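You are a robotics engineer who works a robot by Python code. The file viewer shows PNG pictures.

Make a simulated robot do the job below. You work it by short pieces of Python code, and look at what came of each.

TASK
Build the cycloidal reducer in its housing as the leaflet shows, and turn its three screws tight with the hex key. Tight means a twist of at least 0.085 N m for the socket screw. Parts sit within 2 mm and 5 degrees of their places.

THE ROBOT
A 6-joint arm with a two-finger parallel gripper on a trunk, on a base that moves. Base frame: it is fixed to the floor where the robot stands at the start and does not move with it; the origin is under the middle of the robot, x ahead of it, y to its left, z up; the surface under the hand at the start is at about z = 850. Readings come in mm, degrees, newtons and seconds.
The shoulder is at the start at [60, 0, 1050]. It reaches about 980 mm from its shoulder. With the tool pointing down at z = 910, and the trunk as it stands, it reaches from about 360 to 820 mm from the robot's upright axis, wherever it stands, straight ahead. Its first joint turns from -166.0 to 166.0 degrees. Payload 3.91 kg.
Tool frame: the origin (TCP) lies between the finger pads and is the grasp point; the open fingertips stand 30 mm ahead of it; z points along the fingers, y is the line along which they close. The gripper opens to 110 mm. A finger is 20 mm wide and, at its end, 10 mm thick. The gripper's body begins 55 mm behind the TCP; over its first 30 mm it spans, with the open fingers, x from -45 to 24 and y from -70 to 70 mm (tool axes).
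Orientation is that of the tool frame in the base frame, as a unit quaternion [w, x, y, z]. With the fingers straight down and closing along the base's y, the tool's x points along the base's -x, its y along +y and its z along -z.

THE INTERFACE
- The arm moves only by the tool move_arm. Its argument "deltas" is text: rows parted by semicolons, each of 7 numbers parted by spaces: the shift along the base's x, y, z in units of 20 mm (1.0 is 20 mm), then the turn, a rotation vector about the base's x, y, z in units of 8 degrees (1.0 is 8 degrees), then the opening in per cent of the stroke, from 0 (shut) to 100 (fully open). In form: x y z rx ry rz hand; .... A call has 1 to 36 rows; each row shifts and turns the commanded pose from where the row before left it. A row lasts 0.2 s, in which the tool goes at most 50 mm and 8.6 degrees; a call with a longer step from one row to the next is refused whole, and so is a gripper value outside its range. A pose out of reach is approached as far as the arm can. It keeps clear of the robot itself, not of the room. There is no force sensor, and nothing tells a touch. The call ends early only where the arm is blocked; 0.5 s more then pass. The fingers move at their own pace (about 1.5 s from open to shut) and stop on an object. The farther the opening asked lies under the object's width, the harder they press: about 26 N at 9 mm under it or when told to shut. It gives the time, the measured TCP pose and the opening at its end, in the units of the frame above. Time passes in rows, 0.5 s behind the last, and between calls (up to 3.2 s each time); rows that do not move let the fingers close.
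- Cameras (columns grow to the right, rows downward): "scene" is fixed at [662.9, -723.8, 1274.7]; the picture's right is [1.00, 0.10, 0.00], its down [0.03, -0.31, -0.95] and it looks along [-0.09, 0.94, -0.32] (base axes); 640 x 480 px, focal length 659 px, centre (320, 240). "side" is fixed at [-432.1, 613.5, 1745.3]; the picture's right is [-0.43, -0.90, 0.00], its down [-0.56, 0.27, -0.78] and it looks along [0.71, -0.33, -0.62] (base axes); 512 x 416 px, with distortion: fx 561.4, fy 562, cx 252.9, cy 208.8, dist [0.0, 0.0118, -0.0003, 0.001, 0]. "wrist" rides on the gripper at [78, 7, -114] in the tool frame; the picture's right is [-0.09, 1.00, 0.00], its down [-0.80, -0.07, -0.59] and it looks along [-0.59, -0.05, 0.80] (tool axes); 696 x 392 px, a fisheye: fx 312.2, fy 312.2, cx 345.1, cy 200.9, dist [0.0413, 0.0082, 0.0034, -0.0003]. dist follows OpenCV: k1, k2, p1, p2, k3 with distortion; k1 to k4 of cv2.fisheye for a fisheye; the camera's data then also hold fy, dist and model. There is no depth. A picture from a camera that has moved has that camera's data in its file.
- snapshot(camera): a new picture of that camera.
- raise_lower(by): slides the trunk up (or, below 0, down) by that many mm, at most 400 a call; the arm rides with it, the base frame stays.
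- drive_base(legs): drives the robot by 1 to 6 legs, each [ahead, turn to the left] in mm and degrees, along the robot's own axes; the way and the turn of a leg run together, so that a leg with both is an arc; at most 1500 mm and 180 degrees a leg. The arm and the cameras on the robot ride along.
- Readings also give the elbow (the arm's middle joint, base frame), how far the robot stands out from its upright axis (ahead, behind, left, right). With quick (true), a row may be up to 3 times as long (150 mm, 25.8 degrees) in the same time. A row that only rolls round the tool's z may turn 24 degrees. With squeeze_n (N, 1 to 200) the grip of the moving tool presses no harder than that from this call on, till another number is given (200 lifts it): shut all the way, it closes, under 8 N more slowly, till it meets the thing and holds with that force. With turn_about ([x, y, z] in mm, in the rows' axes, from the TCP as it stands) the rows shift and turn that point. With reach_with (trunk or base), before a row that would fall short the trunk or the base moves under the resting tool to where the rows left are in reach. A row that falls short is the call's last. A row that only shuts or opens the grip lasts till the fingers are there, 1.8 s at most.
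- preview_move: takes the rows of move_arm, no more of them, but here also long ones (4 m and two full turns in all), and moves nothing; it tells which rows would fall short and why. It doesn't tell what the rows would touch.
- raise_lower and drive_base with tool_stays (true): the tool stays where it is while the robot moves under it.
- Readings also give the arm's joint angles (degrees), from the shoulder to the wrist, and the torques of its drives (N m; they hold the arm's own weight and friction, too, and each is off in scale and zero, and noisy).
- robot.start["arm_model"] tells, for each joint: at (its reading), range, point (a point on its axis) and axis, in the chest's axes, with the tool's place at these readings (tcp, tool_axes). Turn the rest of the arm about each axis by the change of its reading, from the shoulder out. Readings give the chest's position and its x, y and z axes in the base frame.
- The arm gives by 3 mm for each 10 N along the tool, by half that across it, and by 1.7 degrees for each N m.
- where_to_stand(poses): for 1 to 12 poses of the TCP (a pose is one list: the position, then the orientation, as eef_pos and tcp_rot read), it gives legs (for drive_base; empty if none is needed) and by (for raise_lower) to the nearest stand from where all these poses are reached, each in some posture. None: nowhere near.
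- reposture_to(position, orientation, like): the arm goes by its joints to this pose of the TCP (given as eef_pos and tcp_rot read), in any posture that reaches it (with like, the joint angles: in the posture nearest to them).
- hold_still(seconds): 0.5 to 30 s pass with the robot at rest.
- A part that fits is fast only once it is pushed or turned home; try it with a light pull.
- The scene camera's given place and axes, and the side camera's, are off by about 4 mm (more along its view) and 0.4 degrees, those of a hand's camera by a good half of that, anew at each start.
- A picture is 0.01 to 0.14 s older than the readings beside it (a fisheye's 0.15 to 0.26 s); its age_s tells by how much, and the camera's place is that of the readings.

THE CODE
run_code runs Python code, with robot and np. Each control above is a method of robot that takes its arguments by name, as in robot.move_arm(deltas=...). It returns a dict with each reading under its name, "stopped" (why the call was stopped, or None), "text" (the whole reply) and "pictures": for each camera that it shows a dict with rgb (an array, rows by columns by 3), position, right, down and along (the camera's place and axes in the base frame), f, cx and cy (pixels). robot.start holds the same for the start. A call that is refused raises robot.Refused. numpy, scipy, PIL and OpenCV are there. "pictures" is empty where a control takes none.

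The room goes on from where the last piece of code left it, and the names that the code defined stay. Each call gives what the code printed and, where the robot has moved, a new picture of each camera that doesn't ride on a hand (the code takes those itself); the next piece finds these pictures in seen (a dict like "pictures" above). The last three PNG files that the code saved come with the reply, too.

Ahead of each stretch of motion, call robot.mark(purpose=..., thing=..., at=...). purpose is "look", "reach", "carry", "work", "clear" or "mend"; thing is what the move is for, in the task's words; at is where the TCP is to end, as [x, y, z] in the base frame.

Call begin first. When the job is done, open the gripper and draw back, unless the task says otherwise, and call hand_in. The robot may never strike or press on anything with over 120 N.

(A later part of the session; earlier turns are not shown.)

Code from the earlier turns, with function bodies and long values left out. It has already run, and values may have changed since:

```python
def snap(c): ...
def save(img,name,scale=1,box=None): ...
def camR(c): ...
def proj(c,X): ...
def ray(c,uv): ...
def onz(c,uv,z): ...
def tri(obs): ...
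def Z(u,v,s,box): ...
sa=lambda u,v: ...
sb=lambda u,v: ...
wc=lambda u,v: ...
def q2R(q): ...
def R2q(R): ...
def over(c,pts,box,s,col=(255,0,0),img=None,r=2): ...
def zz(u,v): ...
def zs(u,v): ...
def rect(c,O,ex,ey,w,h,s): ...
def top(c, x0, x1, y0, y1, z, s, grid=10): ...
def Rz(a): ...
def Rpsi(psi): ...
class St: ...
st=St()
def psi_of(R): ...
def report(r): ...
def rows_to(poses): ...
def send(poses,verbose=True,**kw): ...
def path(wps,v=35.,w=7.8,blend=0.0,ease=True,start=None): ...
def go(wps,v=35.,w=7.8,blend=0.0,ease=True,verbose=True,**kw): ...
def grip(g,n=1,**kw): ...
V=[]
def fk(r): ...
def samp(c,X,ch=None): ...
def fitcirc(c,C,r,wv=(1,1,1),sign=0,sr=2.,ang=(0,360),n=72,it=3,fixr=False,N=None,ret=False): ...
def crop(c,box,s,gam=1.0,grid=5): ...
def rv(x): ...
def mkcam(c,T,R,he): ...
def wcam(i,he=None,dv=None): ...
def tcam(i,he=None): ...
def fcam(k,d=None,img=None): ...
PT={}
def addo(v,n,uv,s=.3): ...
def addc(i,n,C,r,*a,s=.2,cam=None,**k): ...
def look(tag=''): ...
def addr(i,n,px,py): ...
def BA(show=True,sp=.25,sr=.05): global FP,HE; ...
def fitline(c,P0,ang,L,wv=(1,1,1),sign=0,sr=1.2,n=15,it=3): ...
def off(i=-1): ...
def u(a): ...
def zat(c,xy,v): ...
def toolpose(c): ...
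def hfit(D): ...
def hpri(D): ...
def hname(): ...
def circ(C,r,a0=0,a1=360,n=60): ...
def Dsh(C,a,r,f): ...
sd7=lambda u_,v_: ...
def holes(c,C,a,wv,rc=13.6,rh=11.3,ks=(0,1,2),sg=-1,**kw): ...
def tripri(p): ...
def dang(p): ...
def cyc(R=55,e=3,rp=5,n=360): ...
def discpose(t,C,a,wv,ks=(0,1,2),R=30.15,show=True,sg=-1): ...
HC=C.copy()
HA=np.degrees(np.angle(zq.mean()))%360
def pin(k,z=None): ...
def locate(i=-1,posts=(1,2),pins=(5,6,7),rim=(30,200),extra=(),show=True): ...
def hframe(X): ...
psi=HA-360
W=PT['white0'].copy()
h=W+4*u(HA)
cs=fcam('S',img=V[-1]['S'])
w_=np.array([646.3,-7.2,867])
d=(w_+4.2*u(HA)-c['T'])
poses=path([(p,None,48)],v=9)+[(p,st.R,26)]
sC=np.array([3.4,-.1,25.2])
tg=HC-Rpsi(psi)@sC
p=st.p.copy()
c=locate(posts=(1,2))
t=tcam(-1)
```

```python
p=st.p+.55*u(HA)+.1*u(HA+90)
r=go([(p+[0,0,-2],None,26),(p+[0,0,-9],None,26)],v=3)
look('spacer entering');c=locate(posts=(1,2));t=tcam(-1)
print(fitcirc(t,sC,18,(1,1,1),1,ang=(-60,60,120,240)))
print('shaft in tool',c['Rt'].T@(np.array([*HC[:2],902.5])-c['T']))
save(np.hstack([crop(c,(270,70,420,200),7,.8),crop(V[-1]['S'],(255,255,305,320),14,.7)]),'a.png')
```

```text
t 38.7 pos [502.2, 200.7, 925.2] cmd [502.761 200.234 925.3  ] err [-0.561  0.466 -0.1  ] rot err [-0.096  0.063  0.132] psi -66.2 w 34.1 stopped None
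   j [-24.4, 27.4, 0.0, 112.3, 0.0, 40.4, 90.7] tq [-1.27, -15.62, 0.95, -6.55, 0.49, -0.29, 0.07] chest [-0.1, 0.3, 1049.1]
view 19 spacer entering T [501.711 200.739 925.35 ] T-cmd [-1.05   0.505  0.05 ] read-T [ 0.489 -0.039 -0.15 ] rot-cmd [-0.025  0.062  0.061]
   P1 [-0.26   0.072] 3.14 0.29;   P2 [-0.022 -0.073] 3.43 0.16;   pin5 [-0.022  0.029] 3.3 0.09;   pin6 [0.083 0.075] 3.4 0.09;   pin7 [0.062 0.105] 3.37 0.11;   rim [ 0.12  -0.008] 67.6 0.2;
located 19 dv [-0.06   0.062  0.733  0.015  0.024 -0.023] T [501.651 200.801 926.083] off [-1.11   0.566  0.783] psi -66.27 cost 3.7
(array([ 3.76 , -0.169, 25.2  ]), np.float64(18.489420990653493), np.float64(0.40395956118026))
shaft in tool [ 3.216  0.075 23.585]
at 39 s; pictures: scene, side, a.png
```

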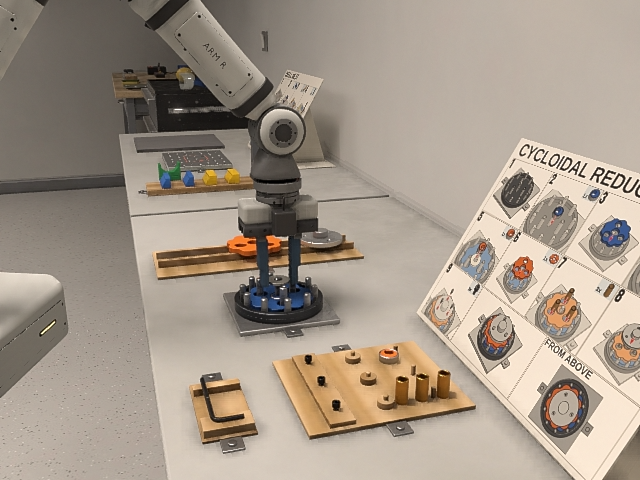

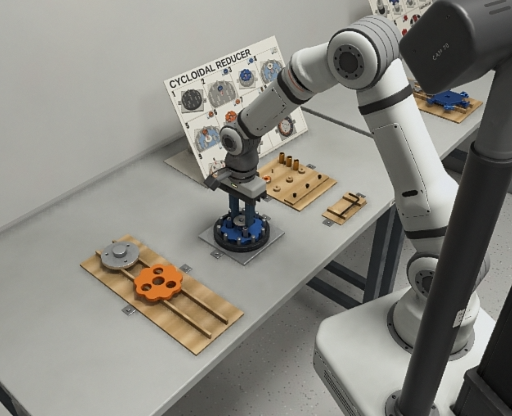

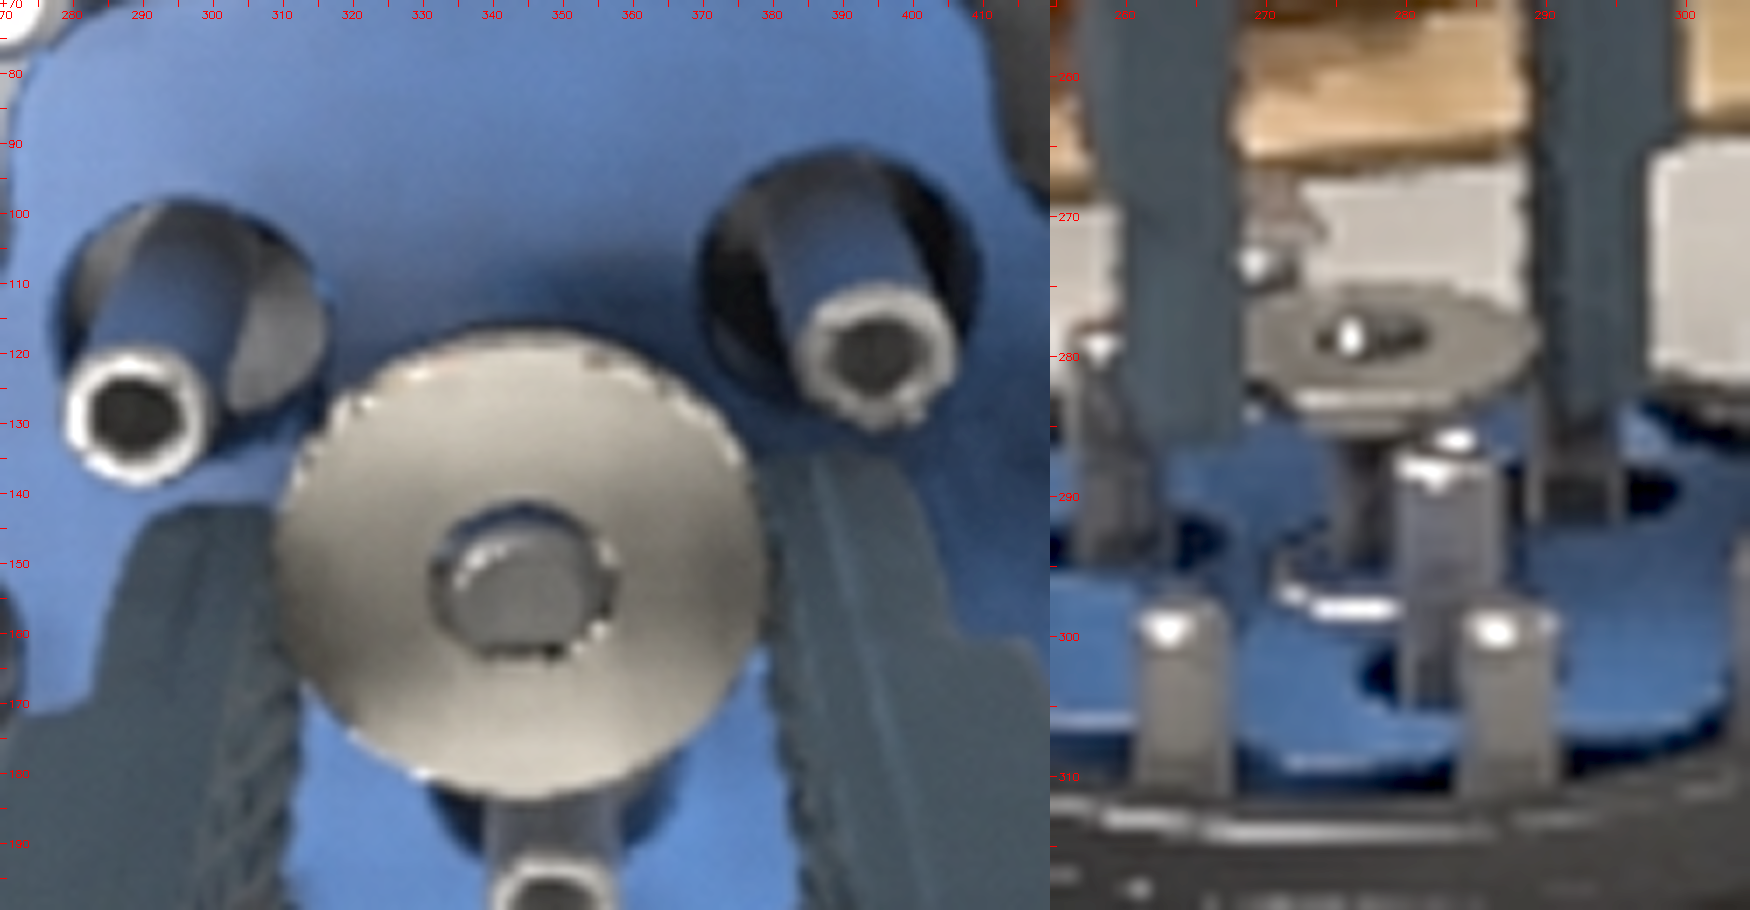

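```python
p=st.p.copy()-.2*u(HA+90);p[2]=904.6
r=send(path([(p,None,26)],v=6)+[(p,st.R,26),(p,st.R,41)])
look('spacer released');c=locate(posts=(1,2))
print(fitcirc(c,[*HC[:2],877.7],18,(1,1,1),1,ang=(60,170)))
save(np.hstack([crop(c,(270,80,420,210),7,.8),crop(V[-1]['S'],(255,255,305,320),14,.7)]),'a.png')
robot.mark(purpose='clear',thing='white spacer',at=[502,200,945])
O=PT['orange0'].copy();h=O+5*u(89);h[2]=915
poses=path([([p[0],p[1],940],None,41,14),(np.array([p[0]+25,p[1]-22,965]),Rpsi(-45),38),(h+[-12,10,28],Rpsi(80),38),(h,Rpsi(89),38,18)],v=35,w=8.2,blend=.7)
print(len(poses))
robot.mark(purpose='reach',thing='orange cam (eccentric)',at=[670,57,888])
r=send(poses)
c=look('over orange cam');save(V[-1],'b.png',2)
save(top(c,650,690,32,77,865.7,20,2),'c.png')
```

```text
t 40.6 pos [501.1, 201.4, 906.3] cmd [502.578 200.154 904.6  ] err [-1.478  1.246  1.7  ] rot err [0.    0.    0.132] psi -66.2 w 40.9 stopped None
   j [-24.5, 29.4, 0.0, 112.8, 0.0, 37.8, 90.8] tq [0.19, -14.7, 0.81, -5.67, 0.28, -0.09, -0.04] chest [-0.2, 0.4, 1049.2]
view 20 spacer released T [501.666 201.588 905.684] T-cmd [-0.912  1.434  1.084] read-T [-0.566 -0.188  0.616] rot-cmd [ 0.002 -0.018  0.065]
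   P1 [0.078 0.025] 3.19 0.46;   P2 [-0.266  0.106] 3.25 0.42;   pin5 [ 0.04  -0.091] 3.33 0.09;   pin6 [ 0.036 -0.085] 3.36 0.09;   pin7 [ 0.016 -0.019] 3.36 0.1;   rim [ 0.078 -0.027] 67.6 0.22;
located 20 dv [ 0.193  0.154 -0.107  0.001  0.02   0.011] T [501.859 201.742 905.577] off [-0.719  1.588  0.977] psi -66.23 cost 3.9
(array([500.274, 203.058, 877.7  ]), np.float64(18.595446728153693), np.float64(0.3112382243421981))
25
t 46.1 pos [671.3, 57.4, 912.6] cmd [670.351  57.172 915.   ] err [ 0.949  0.228 -2.4  ] rot err [-0.079  0.244  0.028] psi 89.0 w 37.7 stopped None
   j [-5.4, 42.8, 0.0, 85.2, -0.1, 52.1, -83.6] tq [0.3, -21.27, 0.89, -7.68, 0.1, -0.11, 0.08] chest [0.1, 0.6, 1049.1]
view 21 over orange cam T [670.33   57.854 914.081] T-cmd [-0.021  0.681 -0.919] read-T [ 0.97  -0.454 -1.481] rot-cmd [-0.053  0.125  0.031]
at 46 s; pictures: scene, side, a.png, b.png, c.png
```

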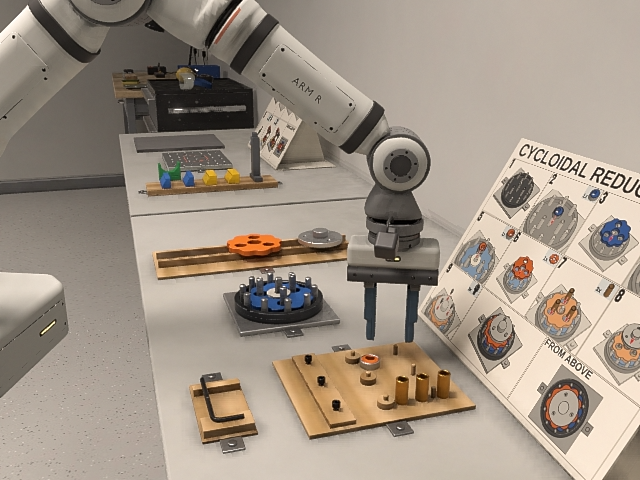

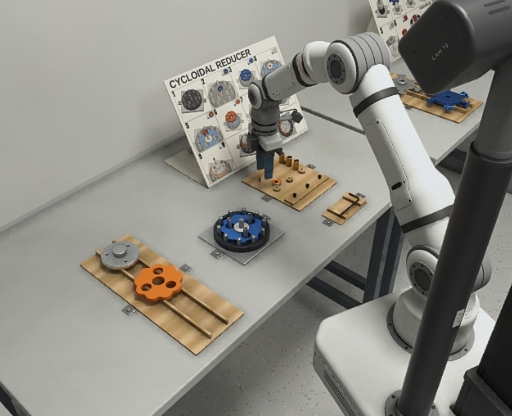

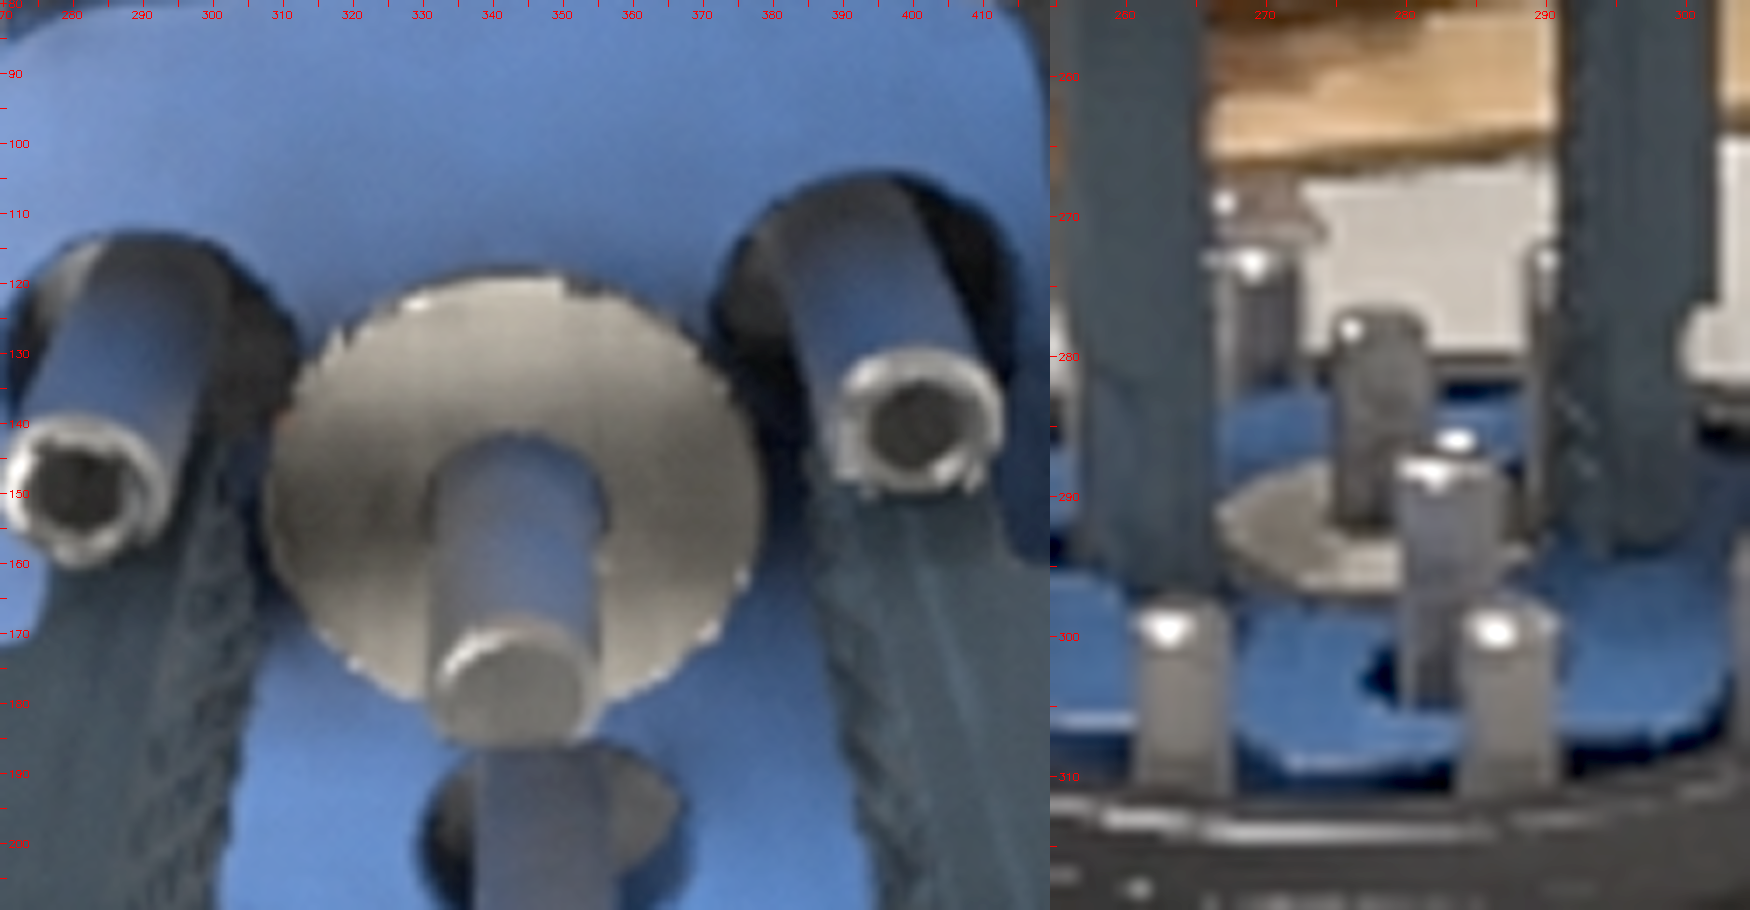

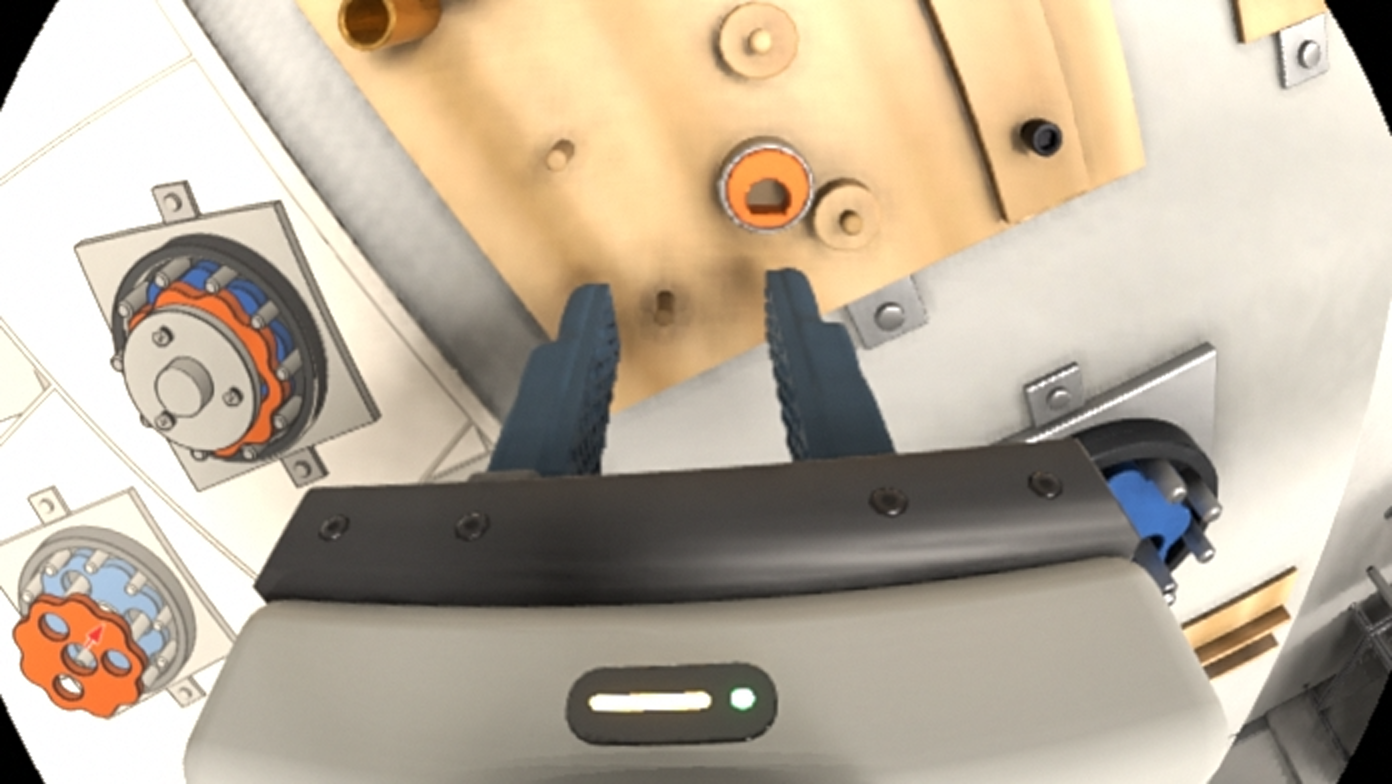

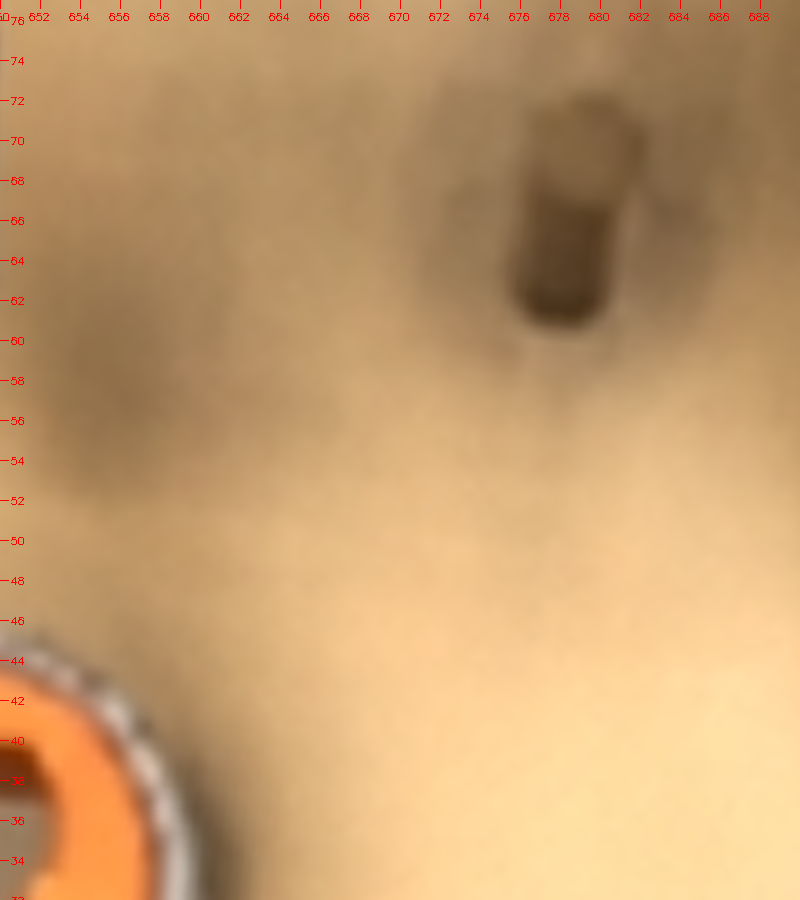

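```python
save(np.vstack([np.hstack([crop(V[i]['S'],(290,335,470,425),4,1,0) for i in r_]) for r_ in((18,19),(20,21))]),'a.png')
c=wcam(21)
print(fitcirc(c,[647,33,865.7],11,(1,0,-1),1,sr=3))
save(top(c,600,700,-20,80,865.7,10,5),'b.png')
d=np.abs(V[21]['S']['rgb'].astype(int)-V[19]['S']['rgb']).max(2)
save(np.clip(d*3,0,255).astype(np.uint8),'c.png',2)
```

```text
(array([646.678,  32.976, 865.7  ]), np.float64(11.029537123170863), np.float64(0.08846697385771478))
at 46 s; pictures: a.png, b.png, c.png
```

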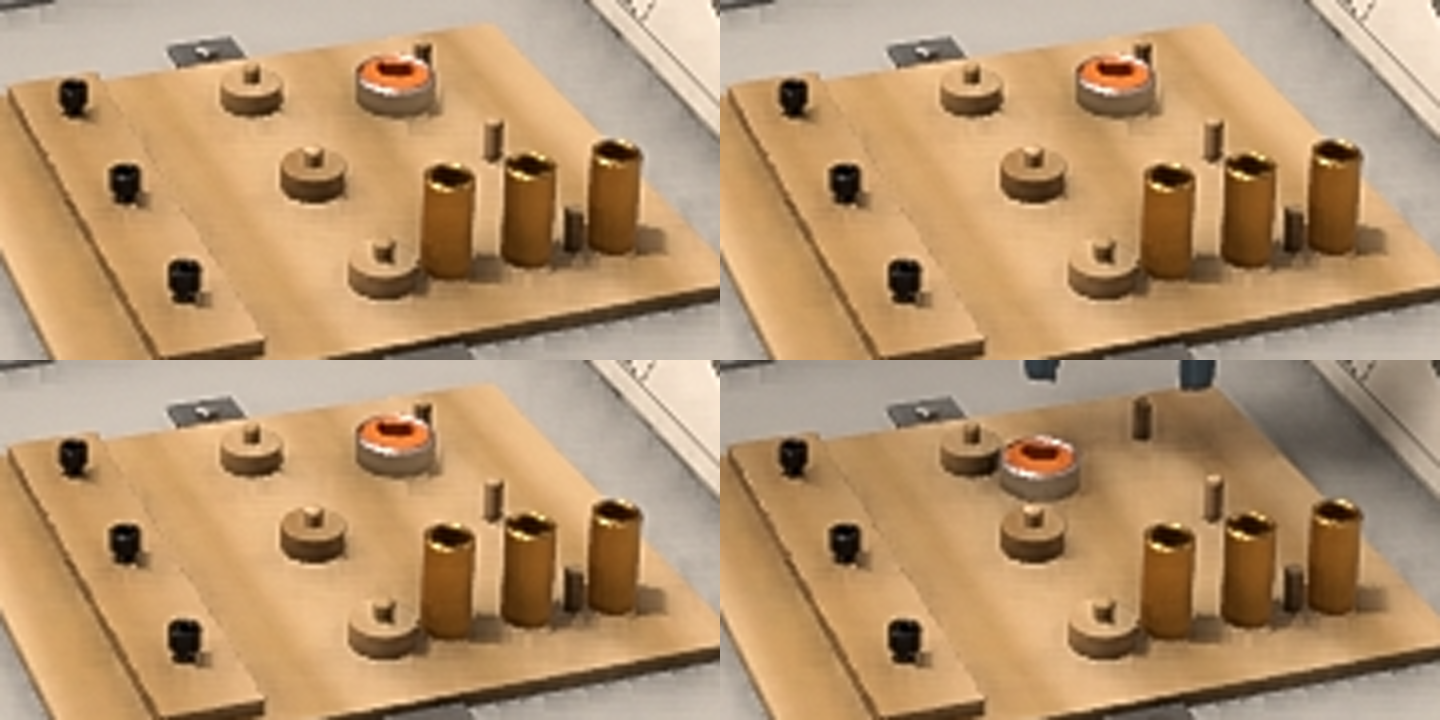

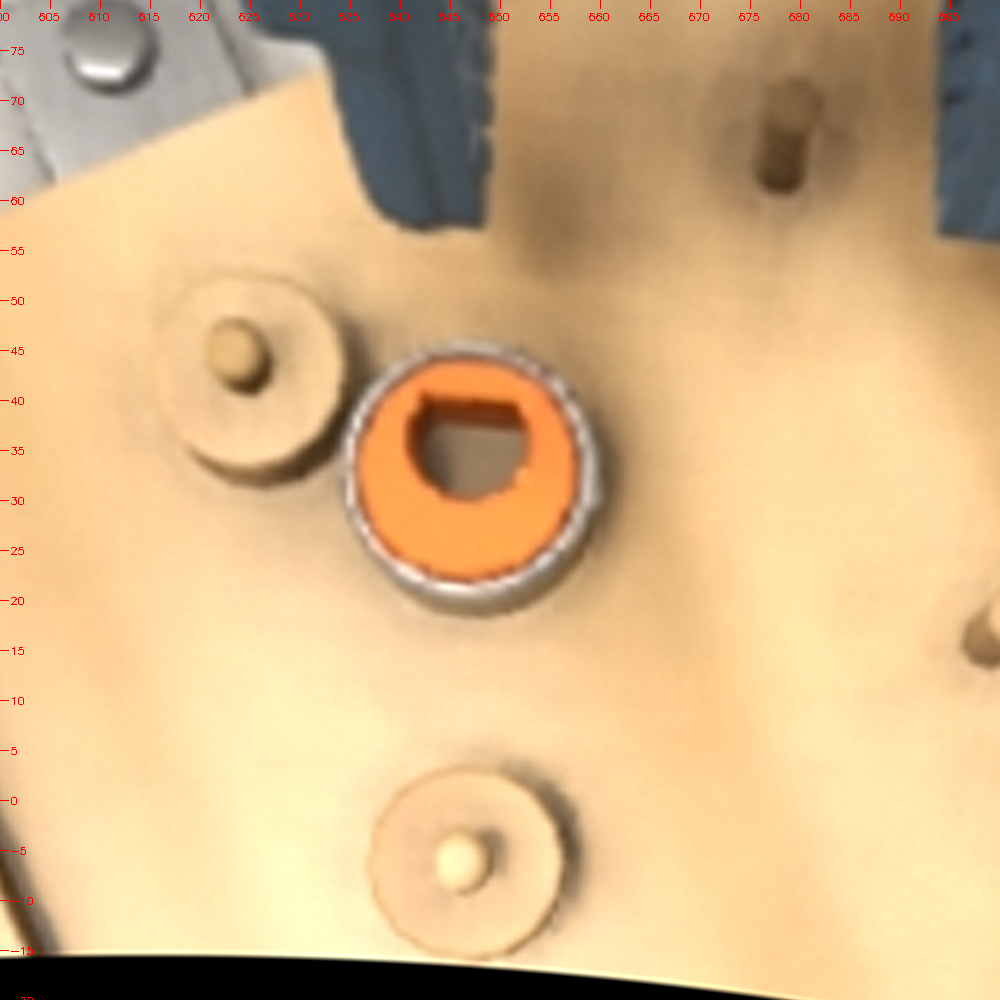

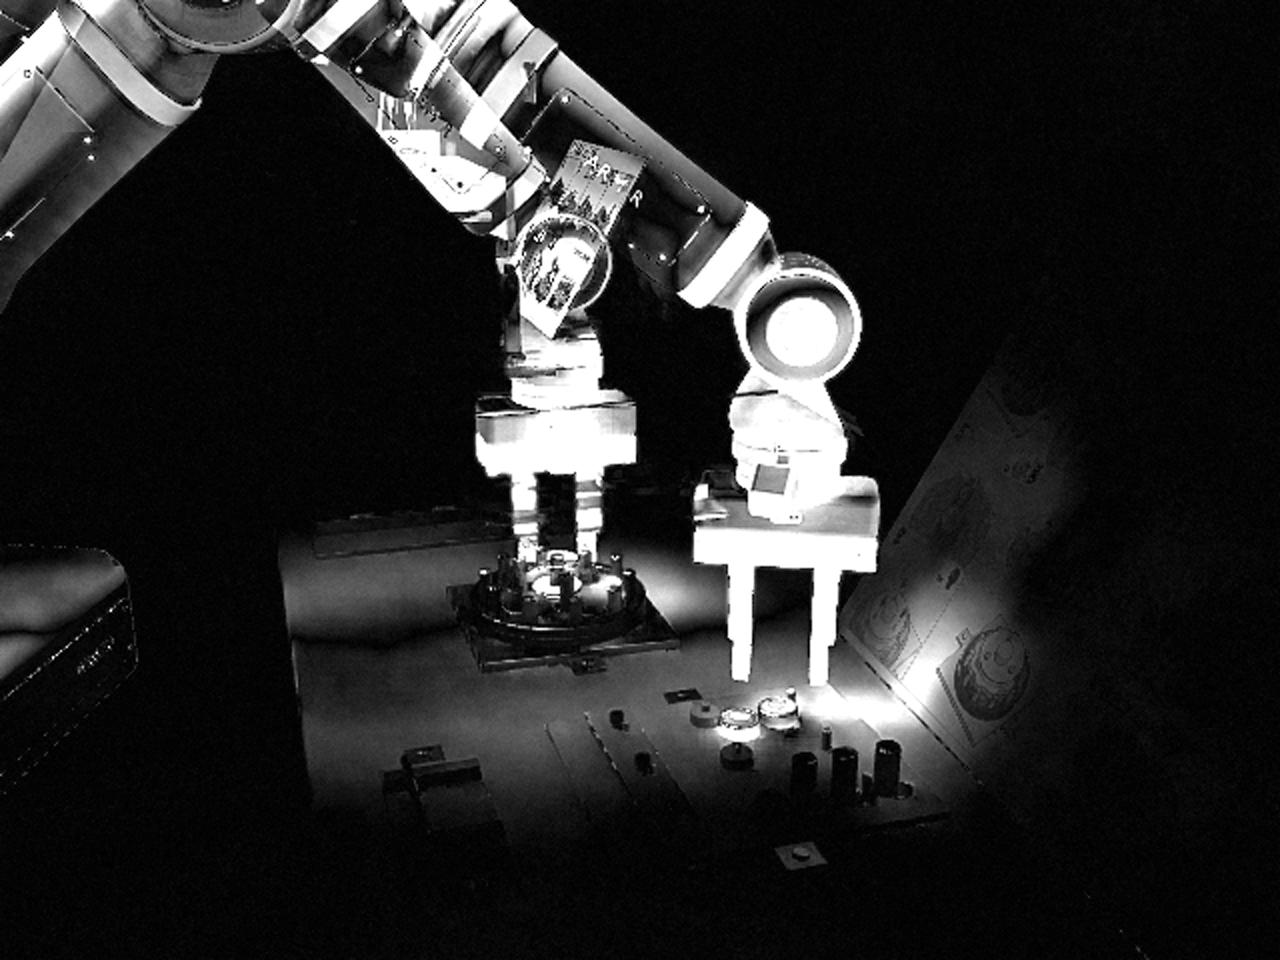

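```python
c=wcam(21);O=np.array([646.68,32.98,865.7])
print(fitline(c,O+7.2*u(86),86,7,(1,1,0),-1),fitline(c,O+4.5*u(86)+[.6,0,0],86,6,(0,1,1),1),fitcirc(c,O+3.1*u(86),6.3,(1,.5,0),-1,sr=1.2,ang=(160,380)))
print(fitcirc(c,[624.5,43,863.5],9.5,(1,1,1),1,sr=2,ang=(230,380)),fitcirc(c,[646,-6,863.5],9.5,(1,1,1),0,sr=2))
h=O-2*u(146);h[2]=906
r=go([(h,Rpsi(146),36)],w=8.2)
c=look('over orange cam 2');save(V[-1],'b.png',2)
save(top(c,620,670,10,60,865.7,18,2),'c.png')
C2,r2,e=fitcirc(c,O,11,(1,0,-1),1);print(C2,r2,e,c['Rt'].T@(C2-c['T']))
print(fitline(c,C2+7.2*u(86),86,7,(1,1,0),-1),fitcirc(c,C2+3.1*u(86),6.3,(1,.5,0),-1,sr=1.2,ang=(160,380)))
```

```text
(array([647.179,  40.109, 865.7  ]), np.float64(86.09), np.float64(0.04)) (array([647.583,  37.314, 865.7  ]), np.float64(83.19), np.float64(0.022)) (array([646.825,  36.184, 865.7  ]), np.float64(6.254006686267807), np.float64(0.15022685386714796))
(array([624.242,  43.819, 863.5  ]), np.float64(9.604041217293004), np.float64(0.09743893014045046)) (array([646.129,  -6.247, 863.5  ]), np.float64(9.782571666612183), np.float64(0.18486285116232576))
t 48.3 pos [648.2, 32.4, 905.7] cmd [648.338  31.862 906.   ] err [-0.138  0.538 -0.3  ] rot err [-0.076  0.143  0.031] psi 146.0 w 35.9 stopped None
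   j [-3.2, 40.7, 0.0, 91.1, -0.3, 48.3, -142.5] tq [-0.21, -20.26, 0.88, -7.5, 0.13, 0.01, 0.03] chest [-0.1, 0.5, 1049.1]
view 22 over orange cam 2 T [647.91   32.104 905.377] T-cmd [-0.428  0.243 -0.623] read-T [0.29  0.296 0.323] rot-cmd [-0.172  0.079 -0.018]
[646.022  33.148 865.7  ] 10.929089878928396 0.1560104766815591 [-2.17   0.062 39.676]
(array([646.546,  40.657, 865.7  ]), np.float64(91.88), np.float64(0.208)) (array([646.274,  36.338, 865.7  ]), np.float64(6.32922809319481), np.float64(0.12268316152663289))
at 48 s; pictures: scene, side, b.png, c.png
```

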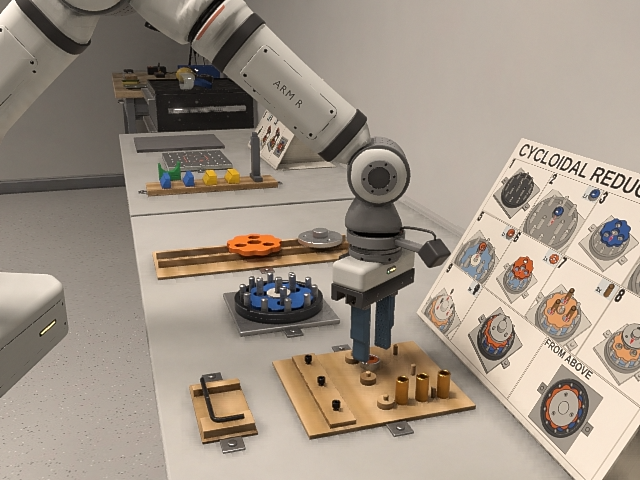

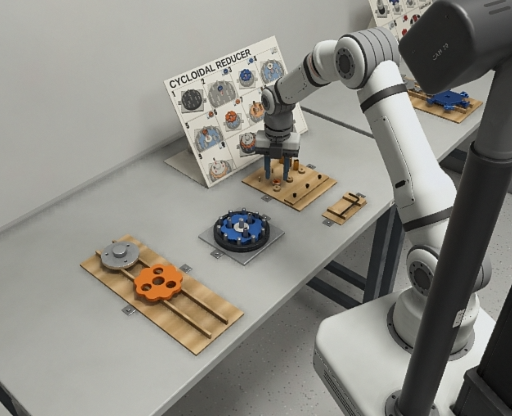

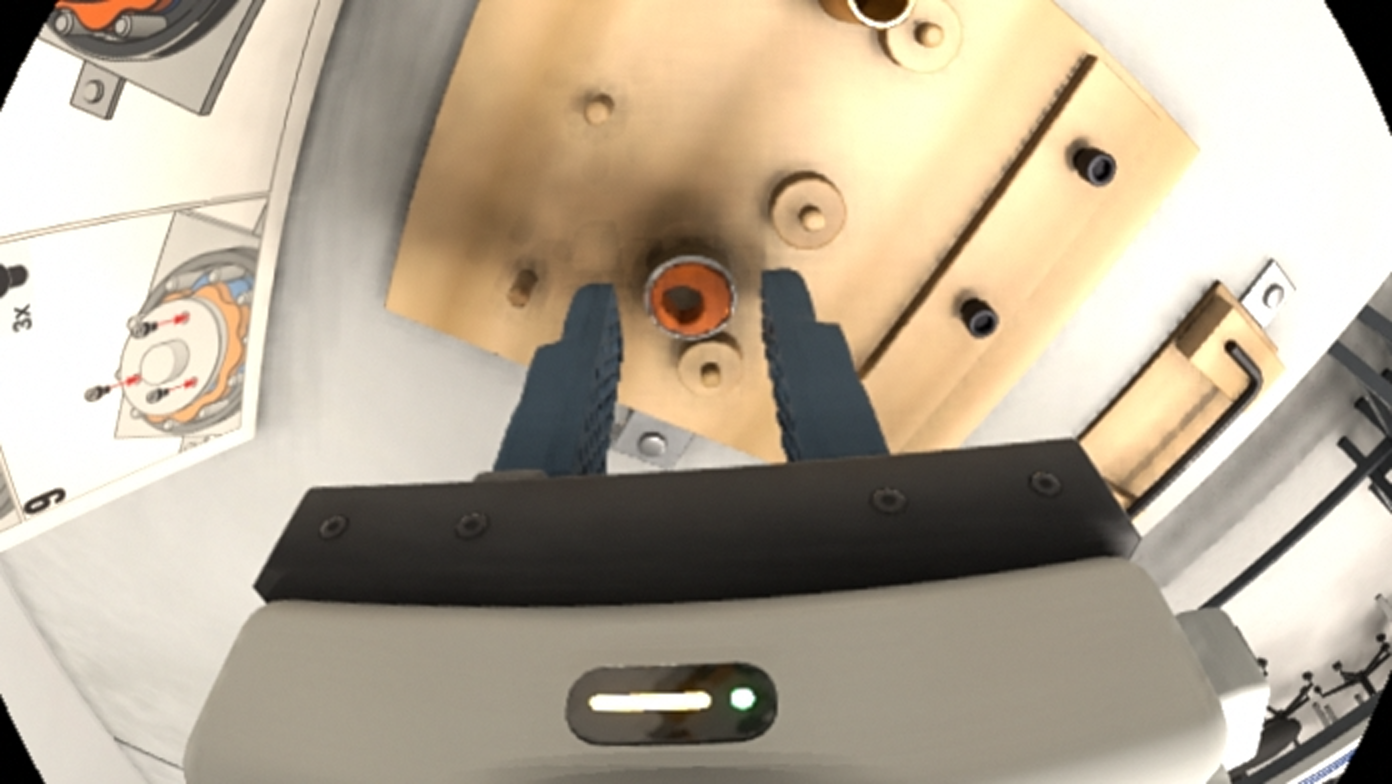

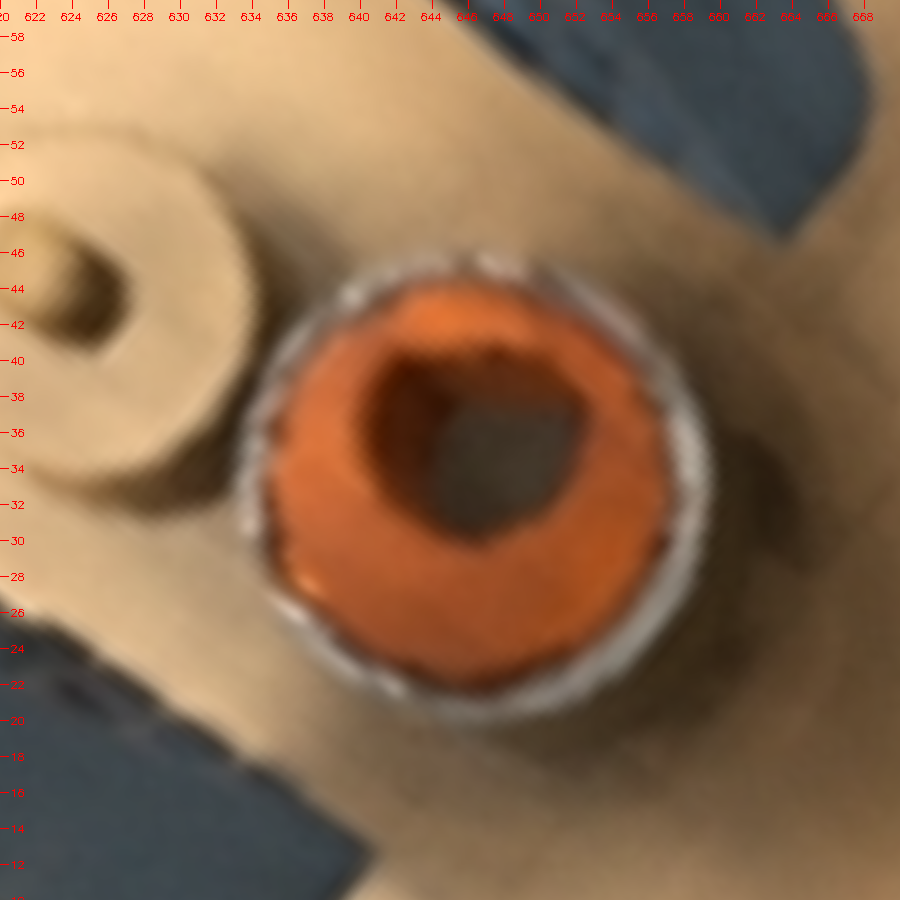

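```python
p=st.p+[-.3,0,0];p[2]=887.3
r=send(path([(p,None,36)],v=8)+[(p,st.R,14)])
look('orange cam gripped');t=tcam(-1)
def campose(t,C,a,wv=(1,0,-1)):
    C2,r2,e=fitcirc(t,C,11,wv,1); H=fitcirc(t,C2+3.15*u(a),6.3,(1,.5,0),-1,sr=1.2,ang=(a+65,a+295)); F=fitline(t,C2+7.2*u(a),a,7,(1,.5,0),-1)
    d=H[0]-C2;print('centre',C2,round(r2,2),round(e,2),'hole',H,'dir %.1f'%np.degrees(np.arctan2(d[1],d[0])),'flat',F);return C2,H[0]
oC,oH=campose(t,[-2.2,0,22.5],-120)
save(np.hstack([crop(t,(295,120,395,210),8,.7),top(t,-17,13,-15,15,22.5,24,2)]),'a.png')
```

```text
t 50.2 pos [647.2, 32.6, 886.9] cmd [648.038  31.862 887.3  ] err [-0.838  0.738 -0.4  ] rot err [-0.186  0.177 -0.079] psi 145.9 w 24.9 stopped None
   j [-3.2, 42.1, 0.0, 91.6, -0.3, 46.4, -142.4] tq [-0.11, -20.16, 0.81, -7.05, 0.12, -0.11, 0.07] chest [-0.1, 0.5, 1049.2]
view 23 orange cam gripped T [647.581  32.57  887.494] T-cmd [-0.458  0.709  0.194] read-T [-0.381  0.03  -0.594] rot-cmd [-0.18   0.11  -0.118]
centre [-1.467  0.086 22.5  ] 10.86 0.19 hole (array([-3.246, -2.671, 22.5  ]), np.float64(6.557246960453456), np.float64(0.245238272224723)) dir -122.8 flat (array([-5.241, -6.455, 22.5  ]), np.float64(-115.03), np.float64(0.212))
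at 50 s; pictures: scene, side, a.png
```

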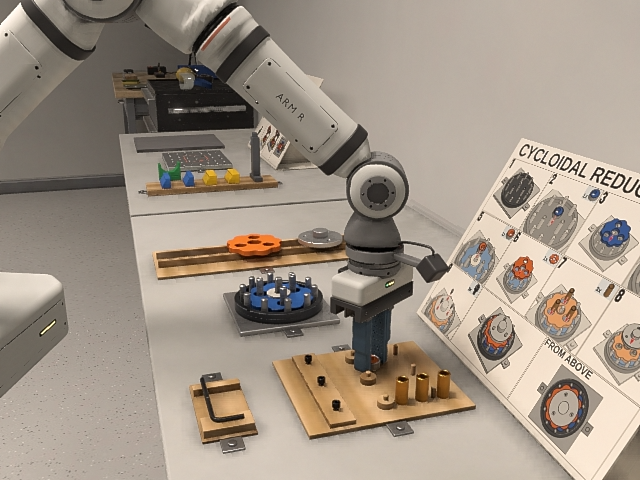

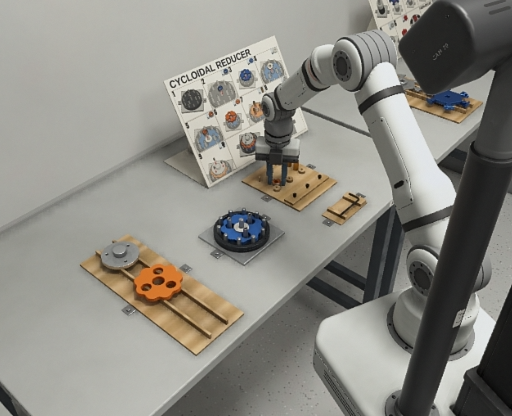

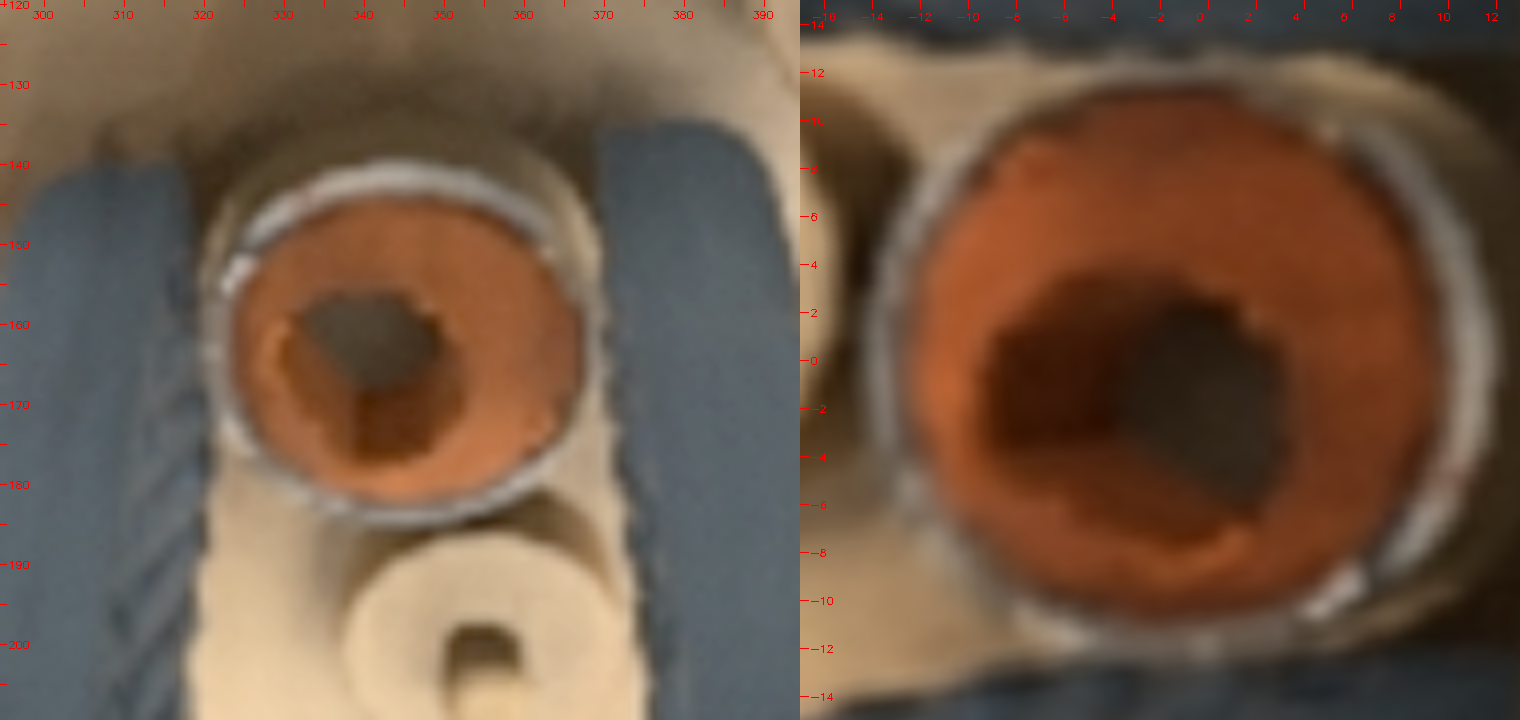

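```python
robot.mark(purpose='carry',thing='orange cam onto the shaft',at=[497,206.5,910])
psi=-6.4;oH=np.array([-3.15,-2.7,22.]);tg=HC-Rpsi(psi)@oH;tg[2]=938.5
p=st.p.copy()
r=go([(p+[0,0,25],None,14,12),(p+[-22,25,62],Rpsi(118),14),(tg+[14,-16,16],Rpsi(psi+6),14),(tg+[.7,-.5,0],Rpsi(psi),14,12)],w=8.2,blend=.8)
c=look('orange cam over shaft');t=tcam(-1)
oC,oH2=campose(t,[-1.5,0,22.],-120)
save(np.hstack([crop(c,(240,30,440,210),6,.8),crop(V[-1]['S'],(255,250,305,327),14,.7)[:1080].repeat(1,0)]) if False else crop(c,(230,20,460,220),6,.8),'a.png')
save(crop(V[-1]['S'],(245,250,315,320),12,.7),'b.png')
for k in range(3): print(k,fitcirc(c,PT['P%d'%k],3.3,(1,1,1),-1,sr=1.5)[0]-PT['P%d'%k])
for k in (5,6,7,8,9): print('pin',k,fitcirc(c,pin(k),3.4,(1,1,1),1,sr=1.2),pin(k))
print('rim',fitcirc(c,[*HC[:2],873.5],67.6,(1,1,1),-1,sr=2.5,ang=(90,270)))
```

```text
t 55.6 pos [499.6, 208.8, 936.5] cmd [498.261 206.305 938.5  ] err [ 1.339  2.495 -2.   ] rot err [-0.223  0.127 -0.023] psi -6.4 w 24.9 stopped None
   j [-25.4, 26.1, 0.0, 111.9, -0.2, 42.1, 31.8] tq [0.47, -16.14, 0.78, -6.52, 0.24, -0.08, -0.04] chest [-0.1, 0.6, 1049.1]
view 24 orange cam over shaft T [498.822 208.053 937.394] T-cmd [ 0.561  1.748 -1.106] read-T [ 0.778  0.747 -0.894] rot-cmd [-0.129  0.033  0.099]
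centre [-1.456 -0.194 22.   ] 11.23 0.33 hole (array([-2.801, -2.516, 22.   ]), np.float64(6.3683583792562874), np.float64(0.32681838116526946)) dir -120.1 flat (array([-4.981, -6.299, 22.   ]), np.float64(-118.88), np.float64(0.274))
0 [0.521 0.549 0.   ]
1 [-0.816 -1.049  0.   ]
2 [-0.585  1.418  0.   ]
pin 5 (array([478.033, 255.499, 891.5  ]), np.float64(4.453082016086359), np.float64(0.23696490064733022)) [478.167 254.409 891.5  ]
pin 6 (array([451.98 , 232.703, 891.5  ]), np.float64(3.260862488490389), np.float64(0.1727912286901652)) [452.647 231.675 891.5  ]
pin 7 (array([444.627, 200.034, 891.5  ]), np.float64(3.29858816764566), np.float64(0.11778988259417089)) [445.363 198.283 891.5  ]
pin 8 (array([457.748, 168.966, 891.5  ]), np.float64(3.429635202188594), np.float64(0.36658726348557785)) [459.099 166.987 891.5  ]
pin 9 (array([487.6  , 151.498, 891.5  ]), np.float64(4.032463507863994), np.float64(0.3805142690494838)) [488.606 149.741 891.5  ]
rim (array([499.124, 205.059, 873.5  ]), np.float64(67.1485449443842), np.float64(0.2194331335064769))
at 56 s; pictures: scene, side, a.png, b.png
```

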